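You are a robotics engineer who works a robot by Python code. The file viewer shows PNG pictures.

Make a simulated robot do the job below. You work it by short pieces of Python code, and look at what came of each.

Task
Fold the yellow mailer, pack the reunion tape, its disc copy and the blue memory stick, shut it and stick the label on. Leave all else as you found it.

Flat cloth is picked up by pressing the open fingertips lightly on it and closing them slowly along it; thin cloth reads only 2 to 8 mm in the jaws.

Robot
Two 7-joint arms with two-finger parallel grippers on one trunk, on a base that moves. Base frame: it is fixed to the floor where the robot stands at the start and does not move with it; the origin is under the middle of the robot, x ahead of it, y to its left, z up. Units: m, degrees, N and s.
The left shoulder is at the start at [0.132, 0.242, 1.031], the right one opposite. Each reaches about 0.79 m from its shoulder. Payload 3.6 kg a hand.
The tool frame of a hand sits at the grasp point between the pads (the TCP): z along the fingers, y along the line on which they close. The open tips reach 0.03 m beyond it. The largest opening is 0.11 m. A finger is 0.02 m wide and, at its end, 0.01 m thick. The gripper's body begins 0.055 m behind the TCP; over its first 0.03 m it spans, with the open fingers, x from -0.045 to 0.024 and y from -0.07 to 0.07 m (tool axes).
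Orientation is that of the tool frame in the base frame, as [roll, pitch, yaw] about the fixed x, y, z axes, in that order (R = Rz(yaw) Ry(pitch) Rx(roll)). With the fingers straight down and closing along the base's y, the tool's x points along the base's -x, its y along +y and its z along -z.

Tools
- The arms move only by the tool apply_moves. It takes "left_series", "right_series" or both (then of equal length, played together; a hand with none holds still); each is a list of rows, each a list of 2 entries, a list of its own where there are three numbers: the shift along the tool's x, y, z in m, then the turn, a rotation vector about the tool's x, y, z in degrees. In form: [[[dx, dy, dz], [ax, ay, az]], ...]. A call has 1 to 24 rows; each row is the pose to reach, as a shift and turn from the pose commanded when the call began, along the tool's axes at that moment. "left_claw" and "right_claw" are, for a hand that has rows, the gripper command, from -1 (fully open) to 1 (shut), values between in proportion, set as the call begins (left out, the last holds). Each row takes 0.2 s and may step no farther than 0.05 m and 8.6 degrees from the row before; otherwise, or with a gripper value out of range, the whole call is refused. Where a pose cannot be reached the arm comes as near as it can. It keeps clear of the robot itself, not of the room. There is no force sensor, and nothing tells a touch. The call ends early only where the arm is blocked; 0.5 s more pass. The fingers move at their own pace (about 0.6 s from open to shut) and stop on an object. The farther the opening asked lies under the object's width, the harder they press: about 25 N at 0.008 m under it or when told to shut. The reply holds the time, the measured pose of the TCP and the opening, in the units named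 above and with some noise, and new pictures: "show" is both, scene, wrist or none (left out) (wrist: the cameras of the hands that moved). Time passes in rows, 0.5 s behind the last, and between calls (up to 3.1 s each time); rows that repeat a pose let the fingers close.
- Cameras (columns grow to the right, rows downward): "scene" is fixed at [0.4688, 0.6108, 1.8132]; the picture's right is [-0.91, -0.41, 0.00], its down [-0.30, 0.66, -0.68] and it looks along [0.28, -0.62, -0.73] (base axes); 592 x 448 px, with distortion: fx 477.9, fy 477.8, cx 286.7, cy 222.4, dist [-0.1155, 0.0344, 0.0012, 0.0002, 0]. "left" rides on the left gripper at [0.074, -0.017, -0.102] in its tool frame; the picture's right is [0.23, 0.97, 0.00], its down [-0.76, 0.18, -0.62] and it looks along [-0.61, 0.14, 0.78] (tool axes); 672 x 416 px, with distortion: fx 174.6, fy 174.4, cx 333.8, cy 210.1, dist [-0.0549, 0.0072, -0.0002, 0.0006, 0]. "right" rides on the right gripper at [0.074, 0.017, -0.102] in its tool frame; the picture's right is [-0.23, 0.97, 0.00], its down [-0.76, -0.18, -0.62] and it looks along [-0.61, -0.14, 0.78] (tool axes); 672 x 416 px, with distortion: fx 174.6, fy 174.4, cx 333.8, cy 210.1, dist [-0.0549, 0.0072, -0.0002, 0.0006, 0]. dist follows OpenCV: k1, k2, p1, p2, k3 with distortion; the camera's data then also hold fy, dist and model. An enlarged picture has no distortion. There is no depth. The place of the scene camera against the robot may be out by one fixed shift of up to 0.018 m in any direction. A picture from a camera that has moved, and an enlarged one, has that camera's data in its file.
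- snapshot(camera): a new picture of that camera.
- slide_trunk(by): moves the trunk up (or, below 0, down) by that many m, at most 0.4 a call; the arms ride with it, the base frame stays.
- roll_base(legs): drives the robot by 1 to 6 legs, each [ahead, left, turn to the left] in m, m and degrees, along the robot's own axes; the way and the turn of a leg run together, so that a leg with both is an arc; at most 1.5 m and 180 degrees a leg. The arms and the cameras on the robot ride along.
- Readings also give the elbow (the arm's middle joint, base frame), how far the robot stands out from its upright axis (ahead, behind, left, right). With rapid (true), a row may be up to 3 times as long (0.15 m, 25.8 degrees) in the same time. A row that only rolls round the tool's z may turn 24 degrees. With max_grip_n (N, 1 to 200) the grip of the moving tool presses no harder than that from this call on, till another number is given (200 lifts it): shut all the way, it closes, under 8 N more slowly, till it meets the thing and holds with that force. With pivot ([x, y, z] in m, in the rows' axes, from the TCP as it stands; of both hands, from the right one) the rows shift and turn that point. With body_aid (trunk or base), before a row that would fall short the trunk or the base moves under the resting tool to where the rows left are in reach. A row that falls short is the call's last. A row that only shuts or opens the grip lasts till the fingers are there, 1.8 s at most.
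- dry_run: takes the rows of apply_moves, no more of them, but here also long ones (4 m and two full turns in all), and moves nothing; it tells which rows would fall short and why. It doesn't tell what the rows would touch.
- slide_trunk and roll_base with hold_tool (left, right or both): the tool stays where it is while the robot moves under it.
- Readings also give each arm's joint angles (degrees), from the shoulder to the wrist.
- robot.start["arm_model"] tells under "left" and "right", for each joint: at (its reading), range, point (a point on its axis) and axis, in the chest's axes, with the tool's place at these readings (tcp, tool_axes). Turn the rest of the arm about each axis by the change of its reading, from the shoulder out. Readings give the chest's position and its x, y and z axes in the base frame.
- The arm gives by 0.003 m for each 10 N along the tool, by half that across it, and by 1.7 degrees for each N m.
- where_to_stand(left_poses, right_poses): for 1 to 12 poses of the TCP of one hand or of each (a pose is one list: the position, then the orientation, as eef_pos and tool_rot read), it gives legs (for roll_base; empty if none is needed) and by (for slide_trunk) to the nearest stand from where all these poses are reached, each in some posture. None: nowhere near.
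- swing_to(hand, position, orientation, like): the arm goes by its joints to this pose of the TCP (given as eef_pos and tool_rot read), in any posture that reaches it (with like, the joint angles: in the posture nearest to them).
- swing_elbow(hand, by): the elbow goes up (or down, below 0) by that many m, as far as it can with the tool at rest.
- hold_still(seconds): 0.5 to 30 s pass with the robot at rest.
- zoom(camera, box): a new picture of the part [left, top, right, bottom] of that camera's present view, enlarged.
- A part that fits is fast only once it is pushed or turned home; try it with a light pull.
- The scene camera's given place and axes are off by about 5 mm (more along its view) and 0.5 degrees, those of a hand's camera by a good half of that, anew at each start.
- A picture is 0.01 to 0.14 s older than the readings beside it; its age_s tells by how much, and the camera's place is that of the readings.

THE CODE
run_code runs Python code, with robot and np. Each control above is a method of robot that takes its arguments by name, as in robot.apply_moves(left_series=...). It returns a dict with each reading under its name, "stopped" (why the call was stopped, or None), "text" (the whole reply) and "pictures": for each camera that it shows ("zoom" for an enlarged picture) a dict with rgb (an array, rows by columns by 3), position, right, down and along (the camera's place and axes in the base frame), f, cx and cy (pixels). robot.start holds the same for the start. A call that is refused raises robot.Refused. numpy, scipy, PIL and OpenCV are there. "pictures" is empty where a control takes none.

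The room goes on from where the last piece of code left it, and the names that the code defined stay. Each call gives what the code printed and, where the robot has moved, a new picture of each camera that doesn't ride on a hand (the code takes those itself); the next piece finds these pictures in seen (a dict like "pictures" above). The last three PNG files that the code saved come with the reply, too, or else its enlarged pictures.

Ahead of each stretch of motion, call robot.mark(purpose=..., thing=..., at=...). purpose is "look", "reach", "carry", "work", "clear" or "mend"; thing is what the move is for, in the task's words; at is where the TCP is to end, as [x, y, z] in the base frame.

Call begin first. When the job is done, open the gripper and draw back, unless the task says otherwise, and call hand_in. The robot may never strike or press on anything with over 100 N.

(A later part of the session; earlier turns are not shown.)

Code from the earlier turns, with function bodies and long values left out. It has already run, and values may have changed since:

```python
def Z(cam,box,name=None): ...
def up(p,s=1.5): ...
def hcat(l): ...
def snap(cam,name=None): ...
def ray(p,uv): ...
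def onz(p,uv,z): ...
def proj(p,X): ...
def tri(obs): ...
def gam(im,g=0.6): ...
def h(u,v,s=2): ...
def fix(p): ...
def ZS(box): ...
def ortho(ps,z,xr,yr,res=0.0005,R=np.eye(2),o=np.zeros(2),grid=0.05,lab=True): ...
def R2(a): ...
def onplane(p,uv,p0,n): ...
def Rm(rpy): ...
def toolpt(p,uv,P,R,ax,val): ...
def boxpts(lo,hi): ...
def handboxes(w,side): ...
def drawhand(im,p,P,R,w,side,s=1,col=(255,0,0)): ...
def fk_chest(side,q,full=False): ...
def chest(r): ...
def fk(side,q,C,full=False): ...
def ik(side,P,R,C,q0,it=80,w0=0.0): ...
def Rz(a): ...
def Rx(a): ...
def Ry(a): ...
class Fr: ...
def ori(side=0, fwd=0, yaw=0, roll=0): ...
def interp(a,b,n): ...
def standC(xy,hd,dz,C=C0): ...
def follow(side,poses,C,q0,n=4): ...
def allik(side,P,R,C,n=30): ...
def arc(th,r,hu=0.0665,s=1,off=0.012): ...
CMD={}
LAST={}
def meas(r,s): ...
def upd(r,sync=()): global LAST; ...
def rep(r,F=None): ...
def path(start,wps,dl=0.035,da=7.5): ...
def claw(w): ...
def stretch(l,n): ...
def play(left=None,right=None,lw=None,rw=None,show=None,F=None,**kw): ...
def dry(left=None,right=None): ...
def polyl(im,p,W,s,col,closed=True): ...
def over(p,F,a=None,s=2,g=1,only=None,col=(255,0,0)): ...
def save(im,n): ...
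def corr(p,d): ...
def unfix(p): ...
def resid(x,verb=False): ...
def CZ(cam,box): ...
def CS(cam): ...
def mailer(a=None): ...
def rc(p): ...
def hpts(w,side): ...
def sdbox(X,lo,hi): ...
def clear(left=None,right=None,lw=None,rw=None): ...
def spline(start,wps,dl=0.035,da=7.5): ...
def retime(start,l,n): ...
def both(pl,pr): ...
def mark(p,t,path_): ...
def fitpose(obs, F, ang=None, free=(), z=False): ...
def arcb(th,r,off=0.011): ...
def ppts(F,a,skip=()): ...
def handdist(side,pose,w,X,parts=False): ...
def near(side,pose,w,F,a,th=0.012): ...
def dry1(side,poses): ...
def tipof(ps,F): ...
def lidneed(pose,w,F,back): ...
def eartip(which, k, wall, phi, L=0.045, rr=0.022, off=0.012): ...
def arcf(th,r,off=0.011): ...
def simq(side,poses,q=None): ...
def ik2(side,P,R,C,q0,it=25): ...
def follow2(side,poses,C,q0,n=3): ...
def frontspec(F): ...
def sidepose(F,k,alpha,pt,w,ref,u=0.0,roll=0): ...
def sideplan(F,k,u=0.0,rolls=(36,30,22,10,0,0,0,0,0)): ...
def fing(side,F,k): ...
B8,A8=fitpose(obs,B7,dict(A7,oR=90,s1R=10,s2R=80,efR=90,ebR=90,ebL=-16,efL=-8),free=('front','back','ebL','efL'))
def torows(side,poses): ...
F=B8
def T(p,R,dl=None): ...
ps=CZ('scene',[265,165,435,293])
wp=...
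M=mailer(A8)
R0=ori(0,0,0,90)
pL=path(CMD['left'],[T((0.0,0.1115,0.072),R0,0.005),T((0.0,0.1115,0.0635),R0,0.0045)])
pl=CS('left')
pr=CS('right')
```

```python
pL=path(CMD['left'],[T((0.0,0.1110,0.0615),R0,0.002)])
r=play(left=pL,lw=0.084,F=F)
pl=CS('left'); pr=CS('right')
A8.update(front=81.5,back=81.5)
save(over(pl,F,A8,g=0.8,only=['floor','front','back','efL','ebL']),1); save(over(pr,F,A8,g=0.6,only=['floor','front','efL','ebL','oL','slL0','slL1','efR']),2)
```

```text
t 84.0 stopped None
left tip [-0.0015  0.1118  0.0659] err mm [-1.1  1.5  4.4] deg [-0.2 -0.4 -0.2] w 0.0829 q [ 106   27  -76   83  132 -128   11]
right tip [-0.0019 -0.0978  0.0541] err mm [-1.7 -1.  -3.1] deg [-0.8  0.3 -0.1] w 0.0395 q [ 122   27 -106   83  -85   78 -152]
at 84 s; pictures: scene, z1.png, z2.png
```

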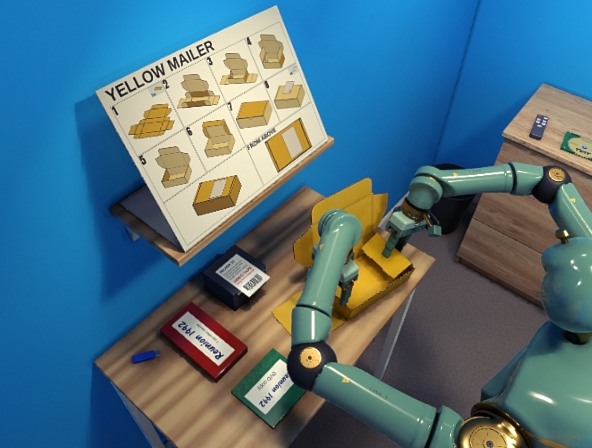

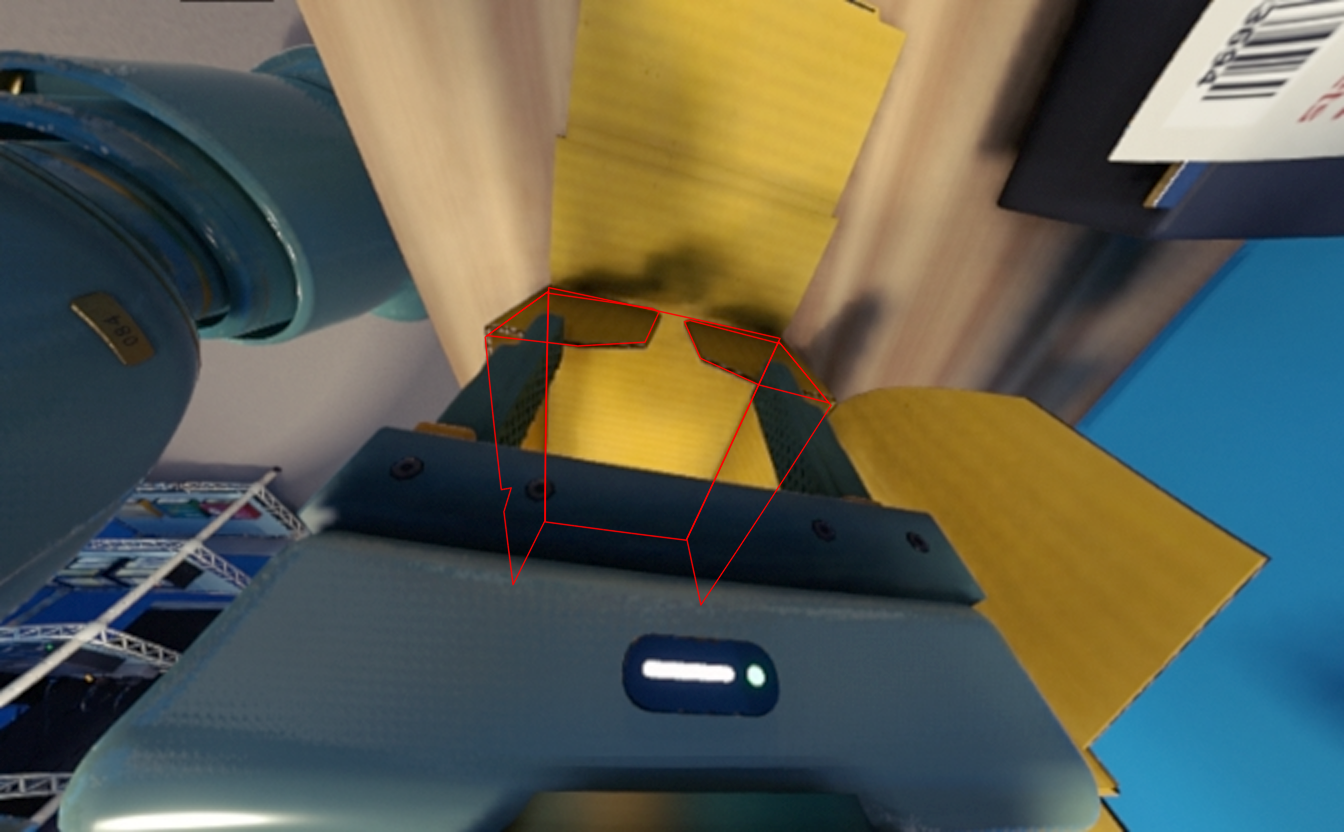

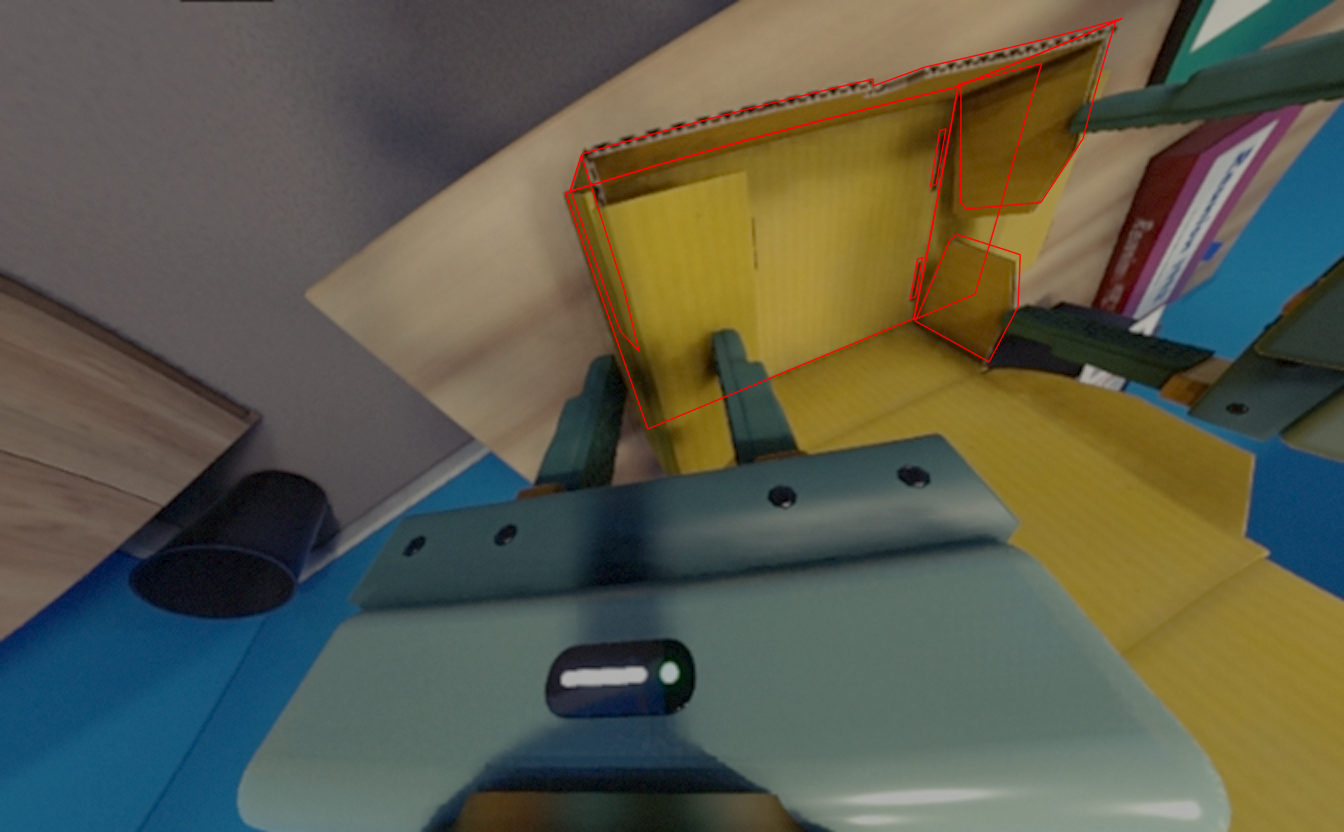

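```python
pL=path(CMD['left'],[T((0.0,0.1100,0.0578),R0,0.002)])
r=play(left=pL,lw=0.068,F=F)
pl=CS('left'); pr=CS('right'); ps=CZ('scene',[320,200,440,290])
A8.update(front=89,back=89)
fing('right',F,-1)
save(over(pl,F,A8,g=0.8,only=['floor','front','back','efL','ebL']),1); save(over(pr,F,A8,g=0.6,only=['floor','front','efL','ebL','oL','slL0','slL1','efR']),2); save(up(ps,2),3)
```

```text
t 84.6 stopped None
left tip [-0.0016  0.1099  0.0641] err mm [-1.6  0.6  6.3] deg [ 0.1 -0.3 -0.1] w 0.0667 q [ 106   26  -76   82  131 -128   11]
right tip [-0.0018 -0.0975  0.0539] err mm [-1.5 -0.9 -3.3] deg [-0.6  0.3 -0.1] w 0.0395 q [ 122   27 -106   83  -85   78 -152]
{'U': (np.float64(0.031), np.float64(0.0608)), 'L': (np.float64(-0.0061), np.float64(0.0471))}
at 85 s; pictures: scene, z1.png, z2.png, z3.png
```

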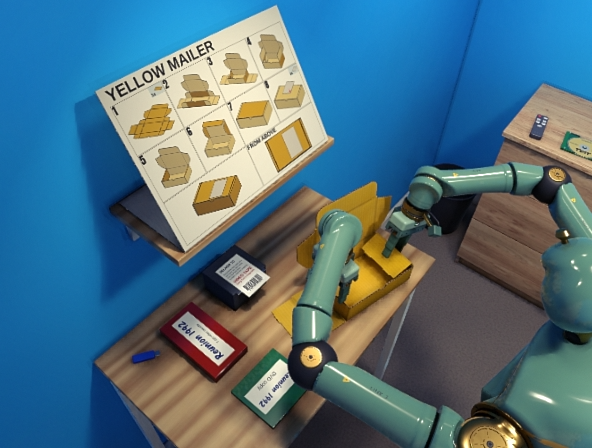

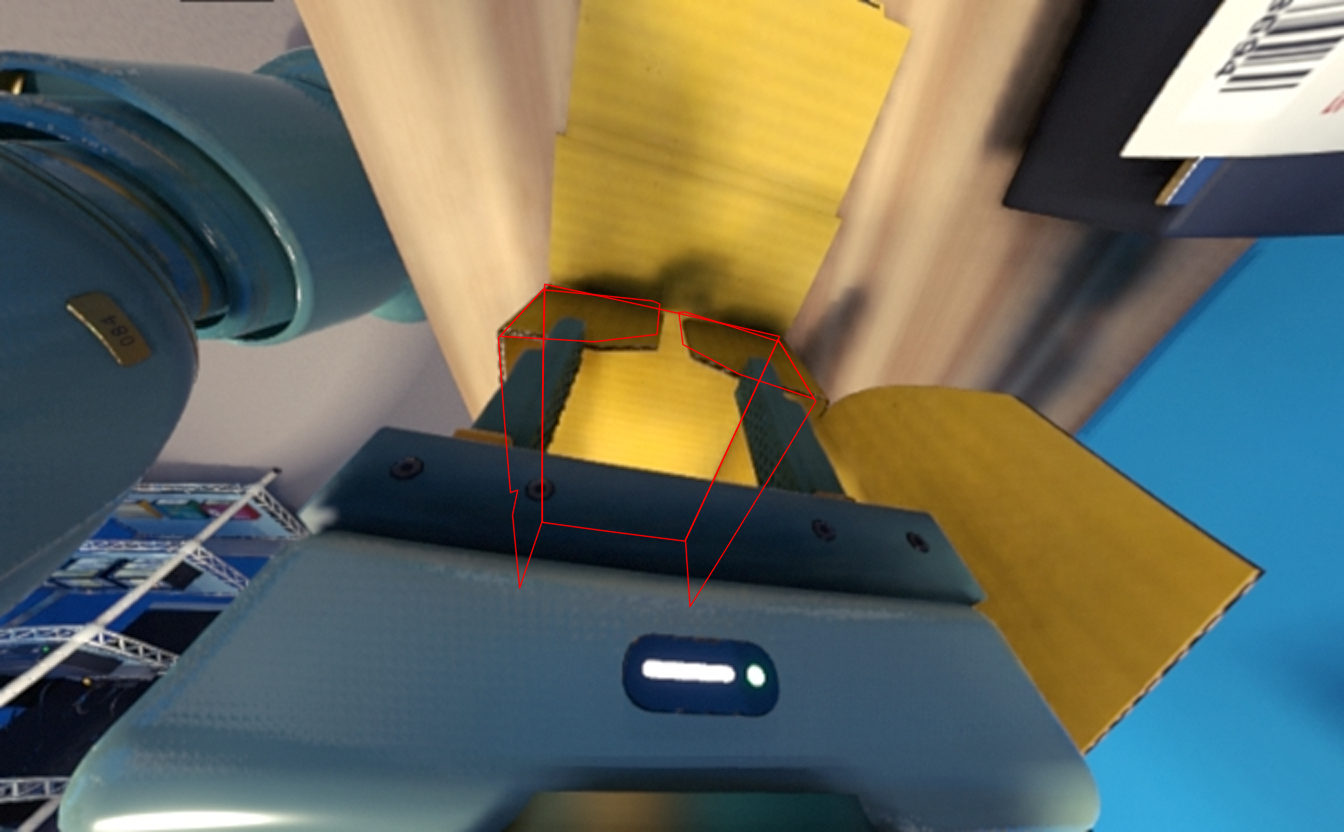

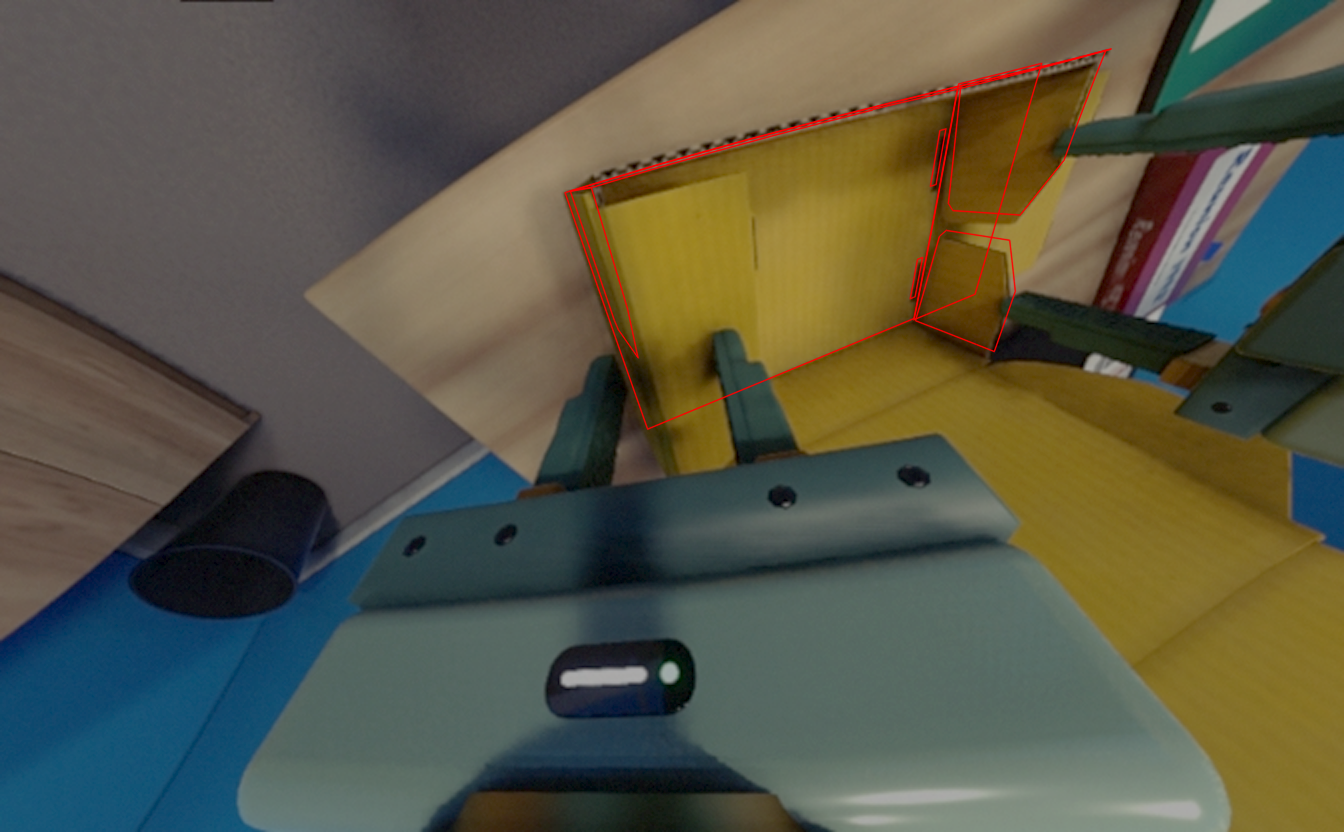

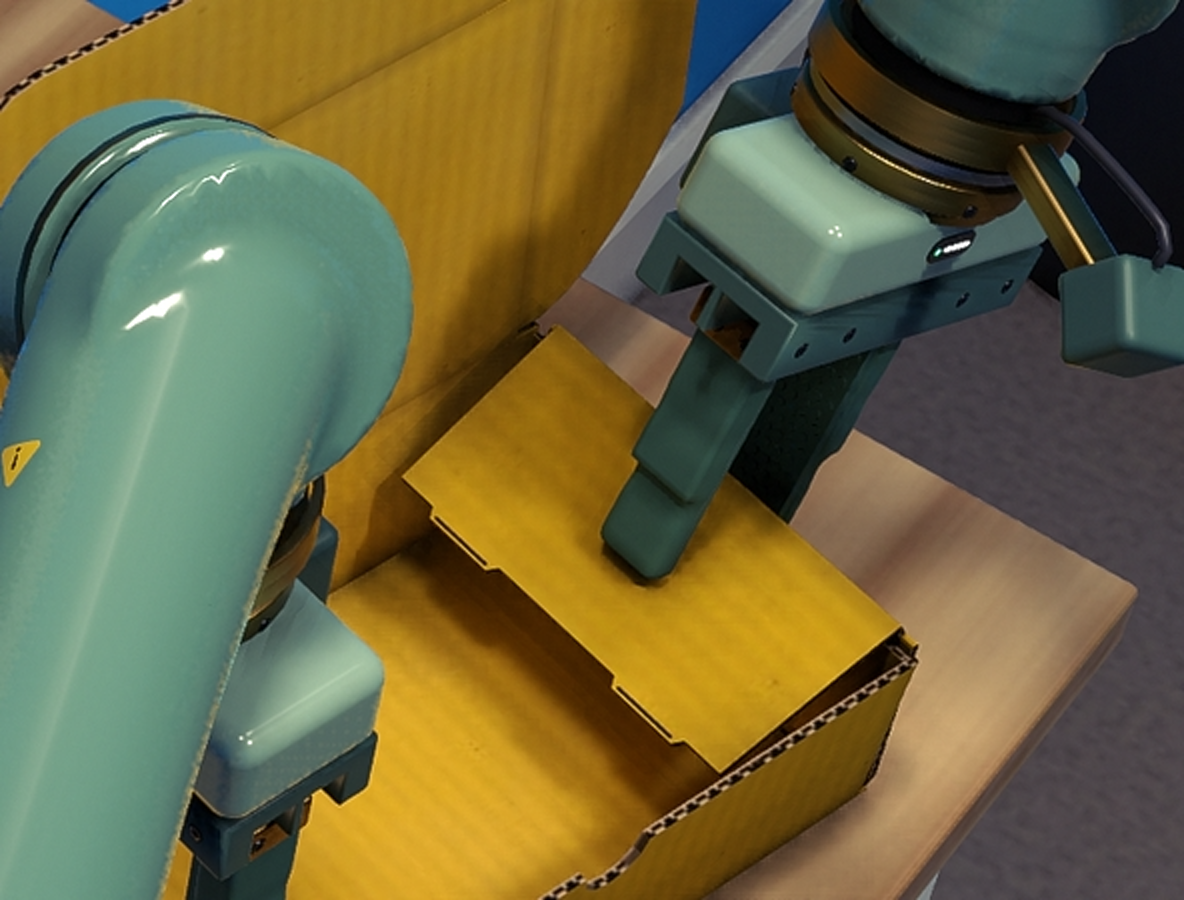

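```python
pL=path(CMD['left'],[T((-0.003,0.1100,0.0572),R0,0.002)])
print('cmdR',F.b(CMD['right'][0]+CMD['right'][1]@[0,0.02,0.03]))
# true right command lies about 3.3 mm lower and 1.5 mm off CMD
off=np.array([-0.0015,-0.001,-0.0045]); CMD['right']=(CMD['right'][0]+off,CMD['right'][1])
pR=path(CMD['right'],[sidepose(F,-1,22,(0.0315,0.051),0.04,'U')+(0.003,)])
print(len(pL),len(pR))
mark('work','yellow mailer: right inner wall',pR)
pL=pL+[pL[-1]]*len(pR); pR=[CMD['right']]*(len(pL)-len(pR))+pR
r=play(left=pL,right=pR,lw=0.061,F=F)
pl=CS('left'); pr=CS('right'); ps=CZ('scene',[320,200,440,290])
fing('right',F,-1)
save(over(pl,F,A8,g=0.8,only=['floor','front','back','efL','ebL']),1); save(over(pr,F,A8,g=0.6,only=['floor','front','oR']),2); save(up(ps,2),3)
```

```text
cmdR [-0.001  -0.077   0.0646]
2 4
t 86.2 stopped None
left tip [-0.003   0.1089  0.0622] err mm [-0.4 -1.1  5. ] deg [ 0.2  0.2 -0.1] w 0.0602 q [ 106   26  -76   83  132 -128   12]
right tip [ 0.0015 -0.0971  0.0453] err mm [ 1.4 -0.5  1.9] deg [-0.7  0.2  0. ] w 0.0399 q [ 121   27 -106   83  -85   76 -153]
{'U': (np.float64(0.0315), np.float64(0.0526)), 'L': (np.float64(-0.0057), np.float64(0.0381))}
at 86 s; pictures: scene, z1.png, z2.png, z3.png
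```

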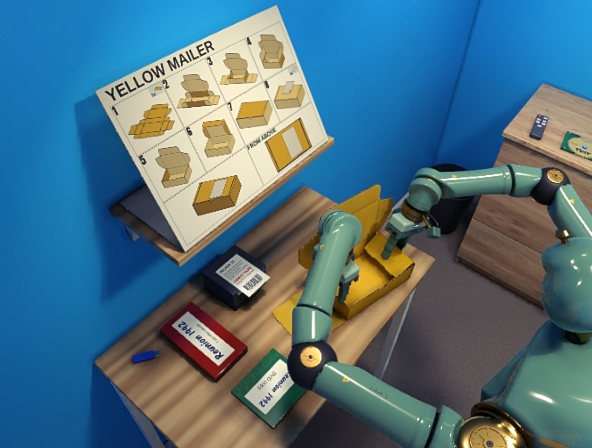

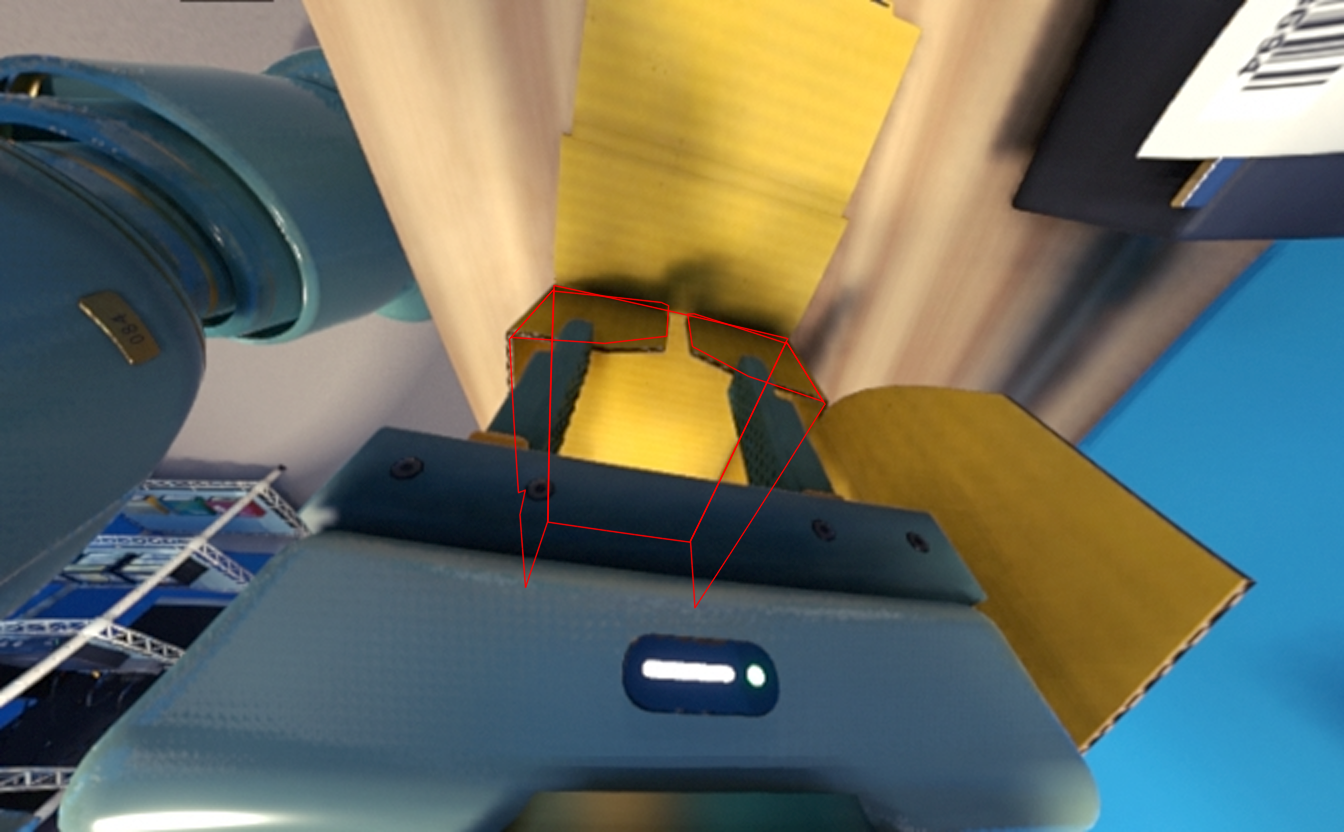

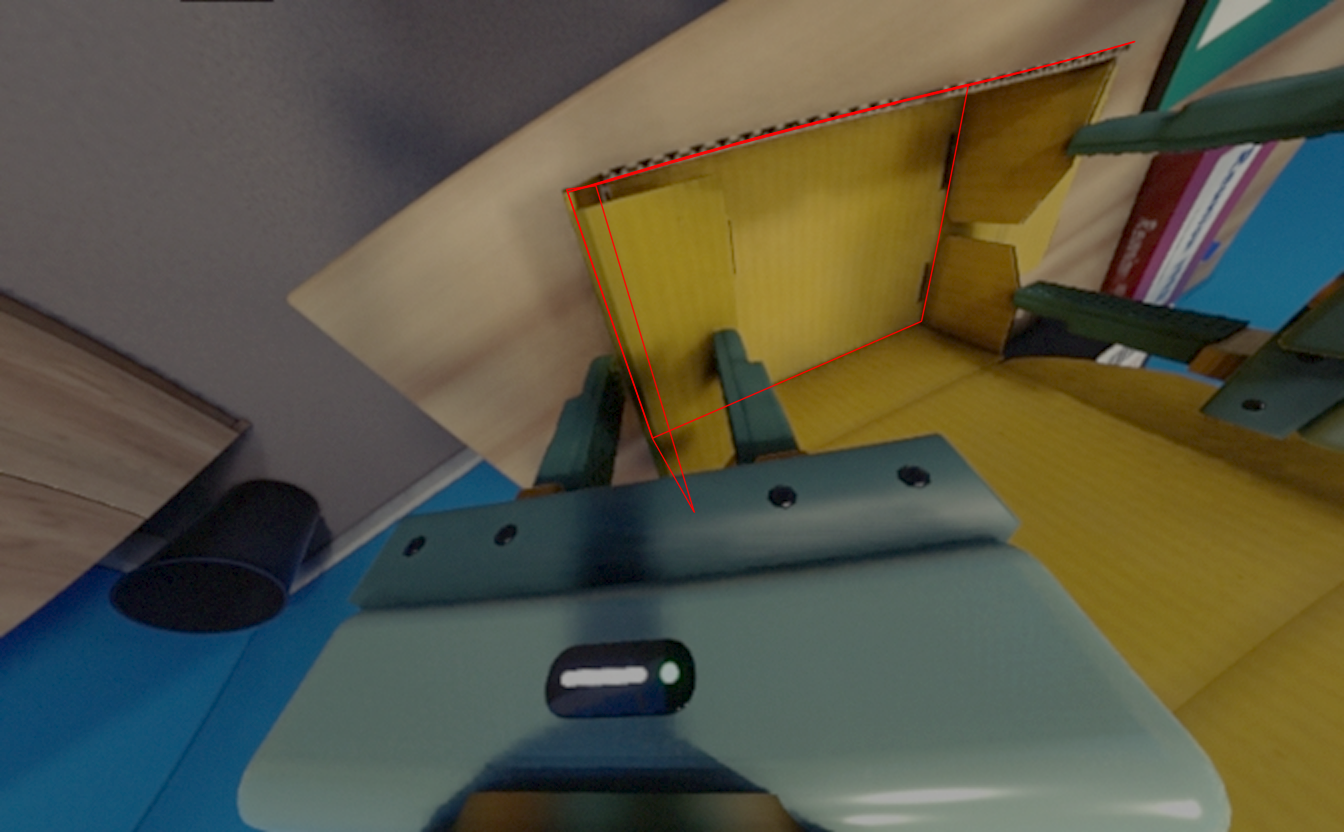

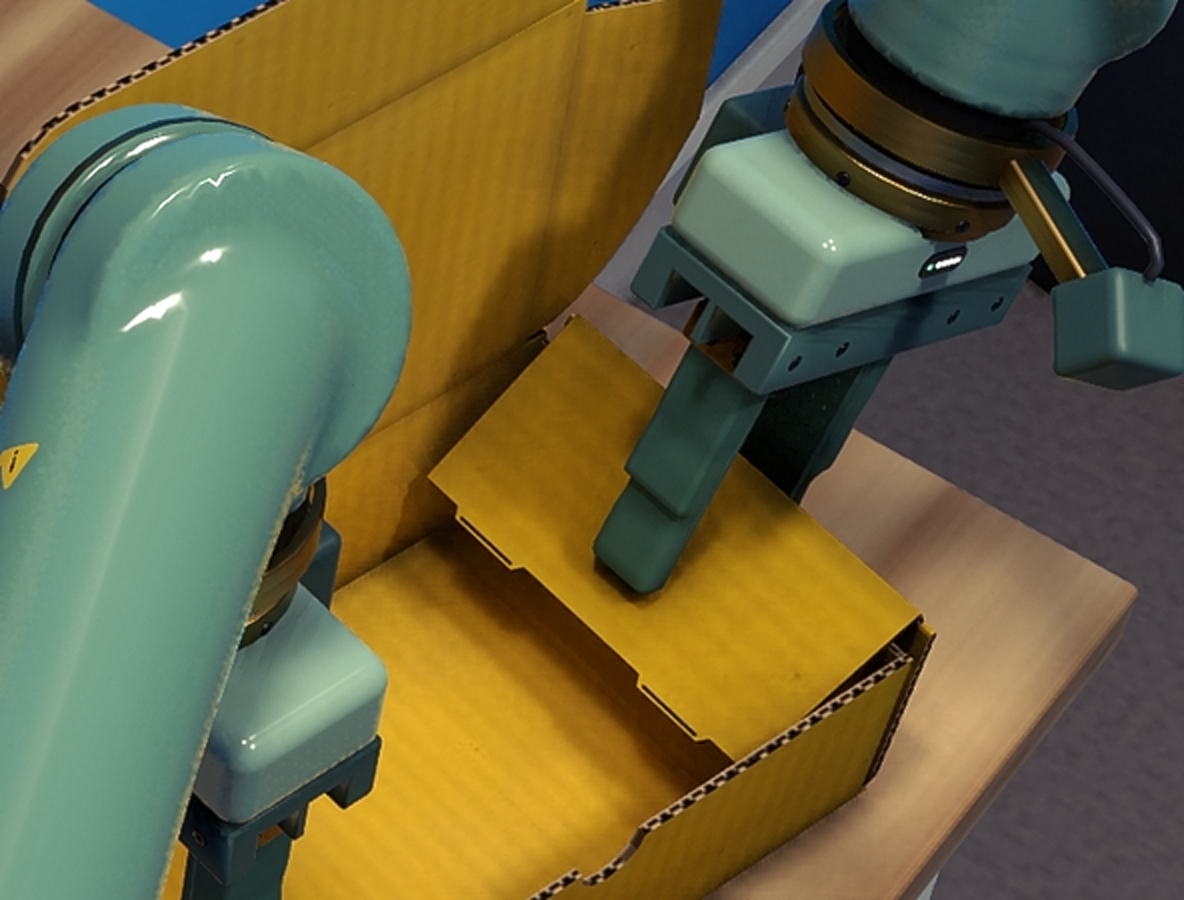

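```python
wp=[sidepose(F,-1,13,(-0.003,0.035),0.04,'L',u=-0.002)+(0.005,),sidepose(F,-1,0,(-0.003,0.027),0.04,'L',u=-0.004)+(0.005,)]
pR=spline(CMD['right'],wp,da=5); print(len(pR)); clear(right=pR); dry(right=pR)
r=play(right=pR,F=F)
pr=CS('right'); ps=CZ('scene',[320,200,440,290])
fing('right',F,-1)
save(over(pr,F,A8,g=0.6,only=['floor','front','oR']),2); save(up(ps,2),3)
```

```text
5
n 5 {'Rtable': (0.027, 4)}
every row is in reach
t 87.6 stopped None
left tip [-0.0031  0.1088  0.0622] err mm [-0.5 -1.1  5. ] deg [ 0.2  0.2 -0.1] w 0.0602 q [ 106   26  -76   83  132 -128   12]
right tip [-0.0029 -0.0936  0.0286] err mm [ 0.8 -0.8  1.6] deg [-0.4  0.2 -0.1] w 0.0397 q [ 127   12 -116   76  -92   89 -150]
{'U': (np.float64(0.0363), np.float64(0.0284)), 'L': (np.float64(-0.0034), np.float64(0.0287))}
at 88 s; pictures: scene, z2.png, z3.png
```

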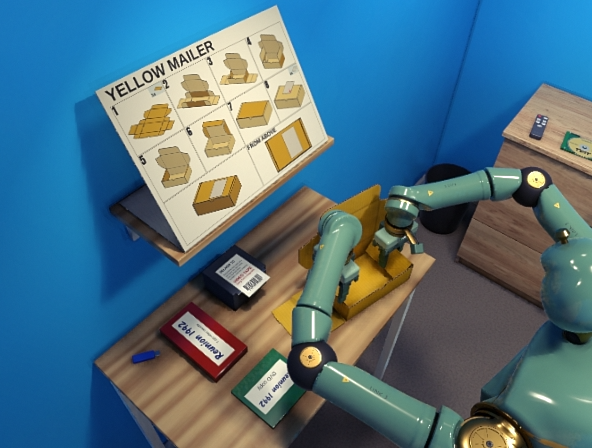

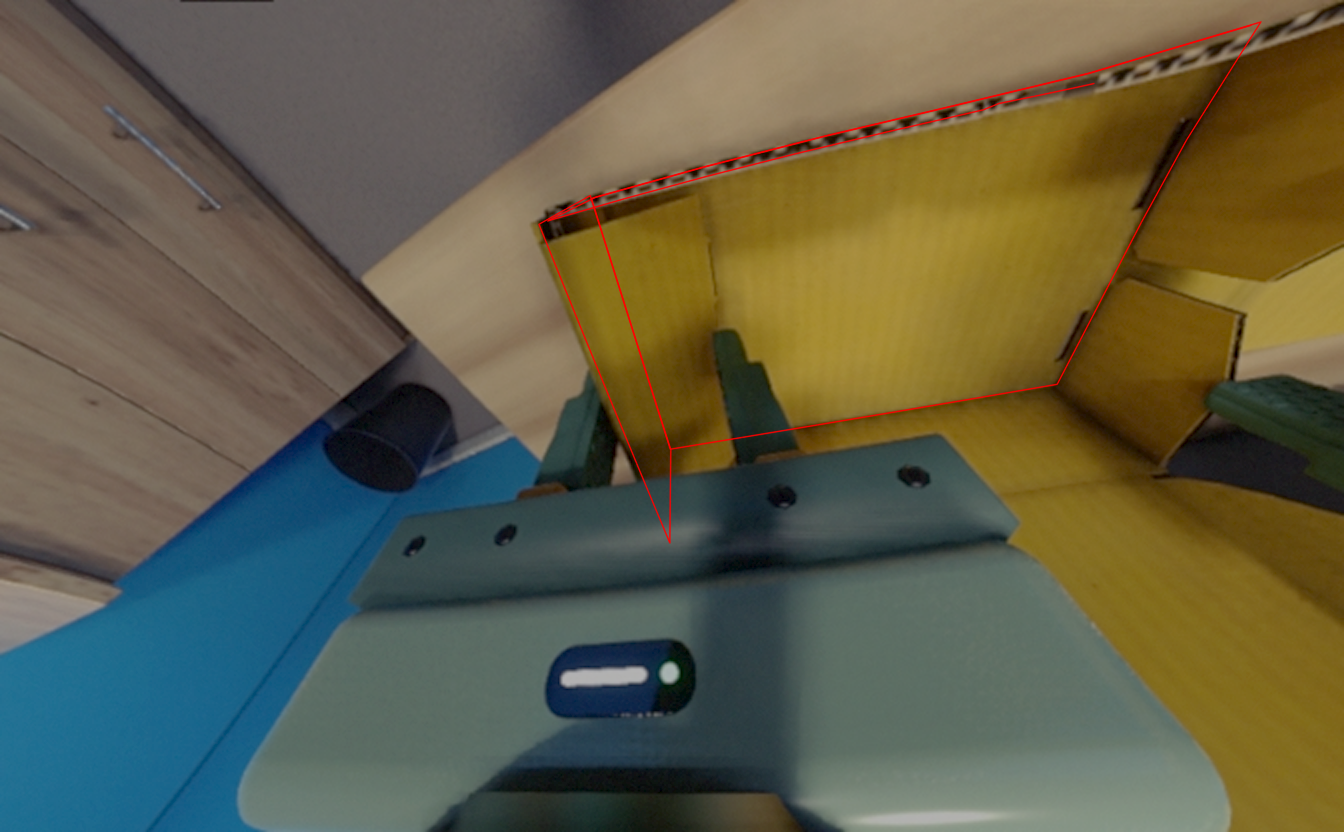

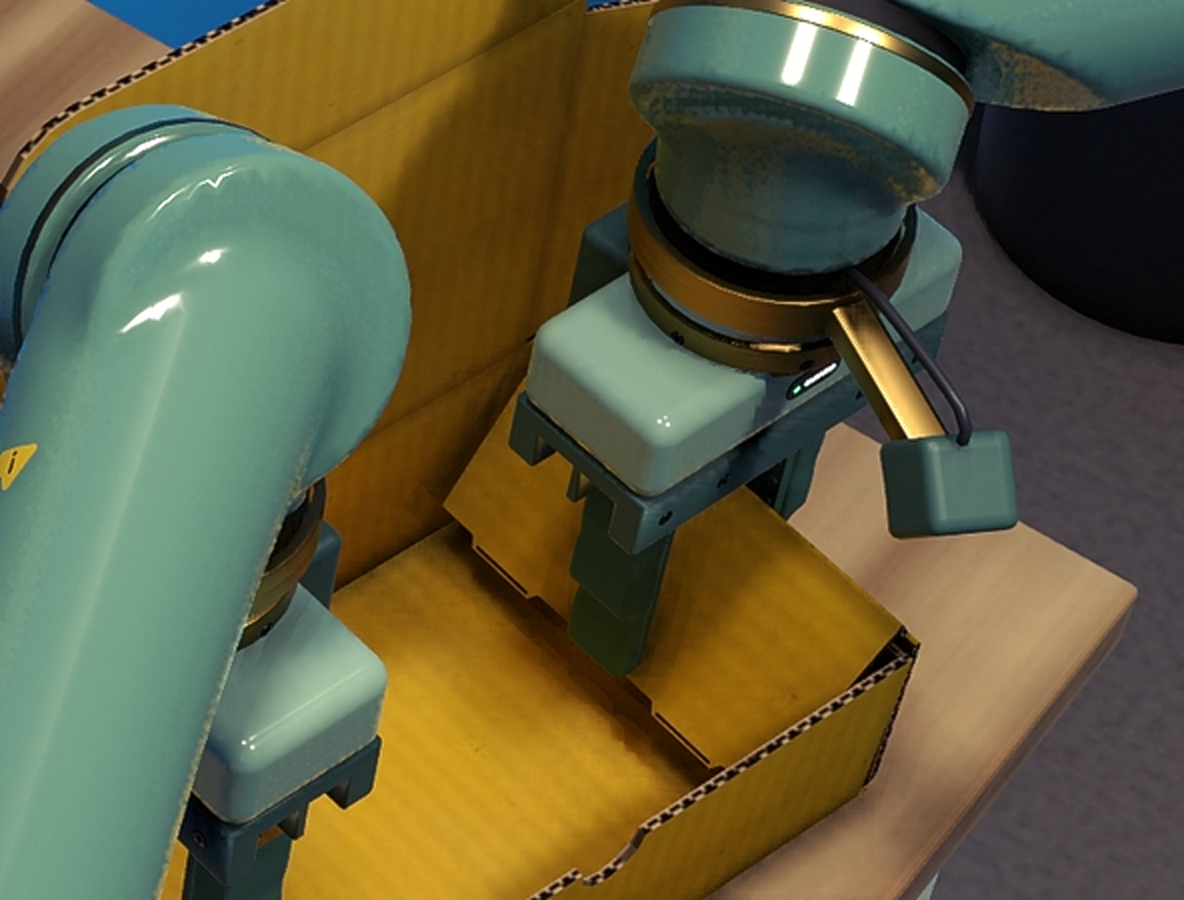

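```python
for w,s in ((0.030,-0.0045),(0.020,-0.0040)):
    pR=[sidepose(F,-1,0,(s,0.025),w,'L',u=-0.004)]
    r=play(right=pR,rw=w,F=F); fing('right',F,-1)
pr=CS('right'); ps=CZ('scene',[340,225,430,293]); pl=CS('left')
save(gam(up(CZ('right',[220,60,420,260]),2),0.6),1);save(over(pr,F,A8,g=0.6,only=['floor','front','oR','slR0','slR1']),2); save(gam(up(ps,2),0.7),3)
```

```text
t 88.3 stopped None
left tip [-0.0032  0.1087  0.0622] err mm [-0.6 -1.1  5. ] deg [ 0.1  0.3 -0.1] w 0.0602 q [ 106   26  -76   83  132 -128   12]
right tip [-0.0041 -0.099   0.0269] err mm [0.6 0.8 1.9] deg [-0.6  0.6 -0.3] w 0.03 q [ 127   12 -117   76  -93   89 -150]
{'U': (np.float64(0.026), np.float64(0.0266)), 'L': (np.float64(-0.004), np.float64(0.0271))}
t 89.1 stopped None
left tip [-0.0034  0.1087  0.0622] err mm [-0.8 -1.   5. ] deg [0.1 0.3 0. ] w 0.0601 q [ 106   26  -76   83  132 -128   12]
right tip [-0.0038 -0.1023  0.026 ] err mm [1.1 1.8 1. ] deg [-0.7  0.2 -0.1] w 0.0206 q [ 127   13 -117   77  -93   88 -150]
{'U': (np.float64(0.018), np.float64(0.0258)), 'L': (np.float64(-0.0026), np.float64(0.0261))}
at 89 s; pictures: scene, z1.png, z2.png, z3.png
```

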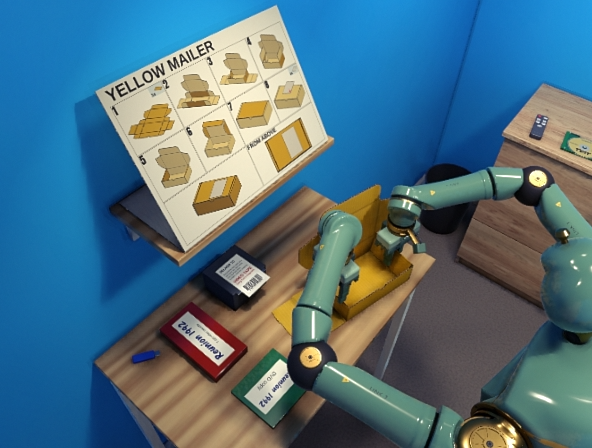

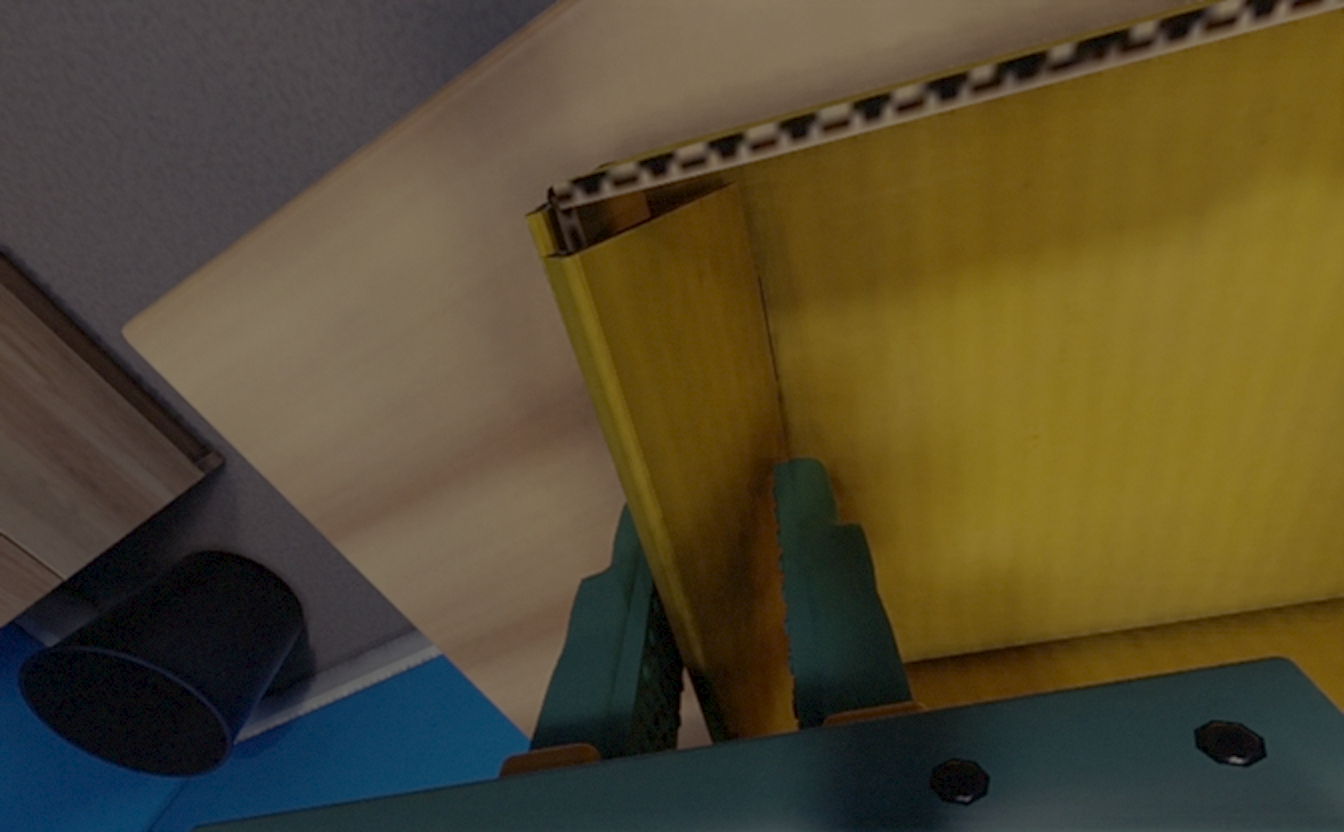

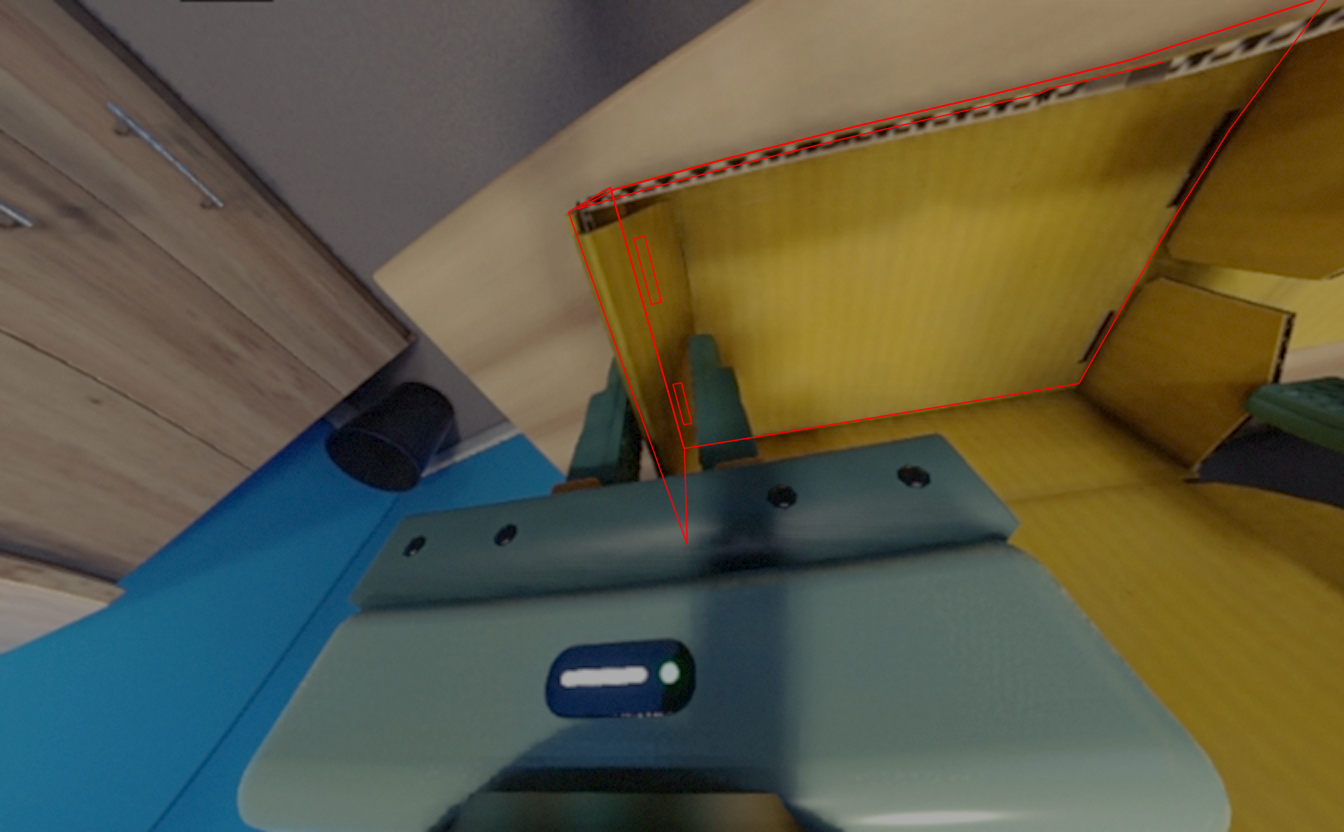

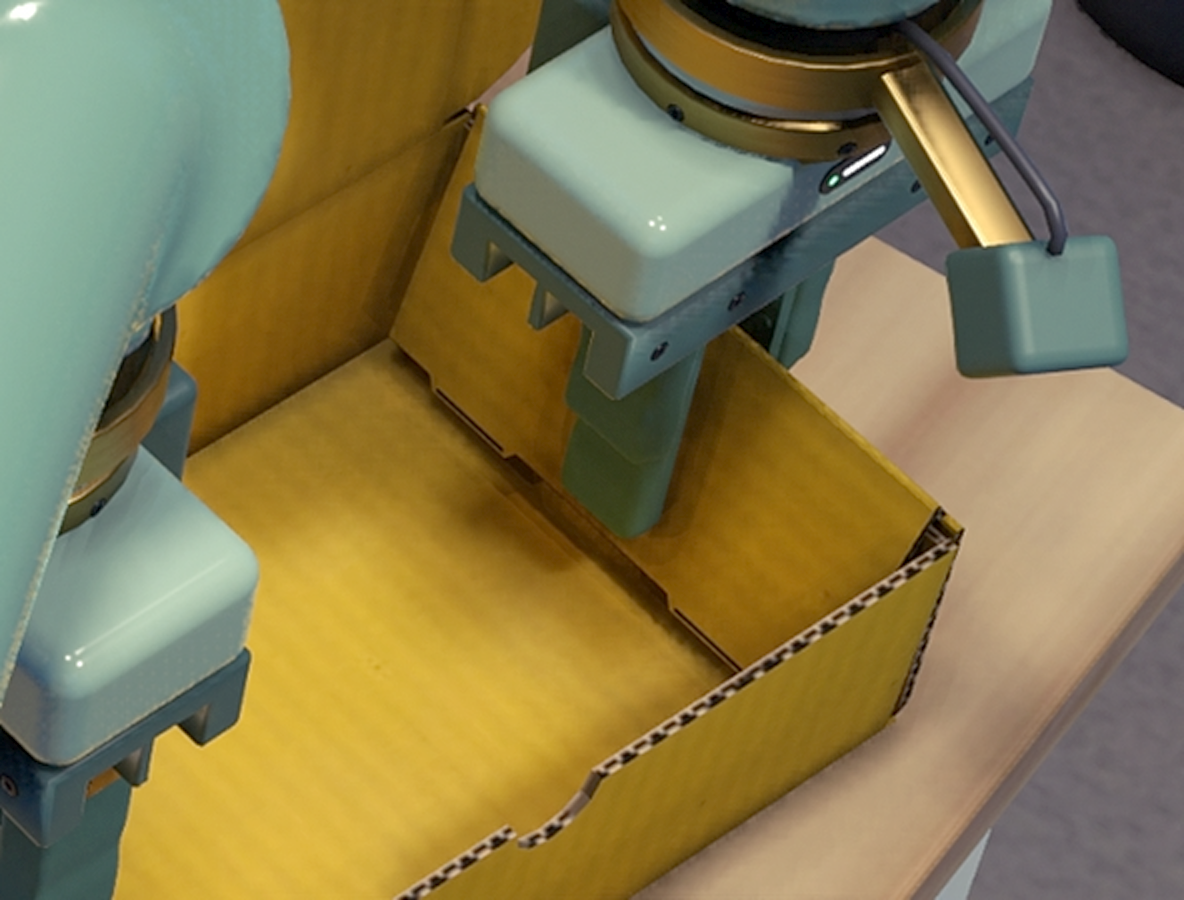

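```python
pR=[sidepose(F,-1,0,(0.0022,0.024),0,'M',u=-0.004)]
r=play(right=pR,rw=0.004,F=F); fing('right',F,-1)
pr=CS('right'); ps=CZ('scene',[340,225,430,293])
save(gam(up(CZ('right',[260,80,380,200]),2),0.6),1);save(over(pr,F,A8,g=0.6,only=['floor','front','oR','slR0','slR1']),2); save(gam(up(ps,2),0.7),3)
```

```text
t 89.8 stopped None
left tip [-0.0034  0.1085  0.0623] err mm [-0.9 -1.2  5.1] deg [0.1 0.3 0. ] w 0.0602 q [ 106   26  -76   83  132 -128   12]
right tip [-0.0041 -0.1053  0.0257] err mm [1.  2.4 1.7] deg [-0.3 -0.1 -0.3] w 0.0117 q [ 127   14 -116   78  -93   88 -149]
{'U': (np.float64(0.0105), np.float64(0.0256)), 'L': (np.float64(-0.0012), np.float64(0.0257))}
at 92 s; pictures: scene, z1.png, z2.png, z3.png
```

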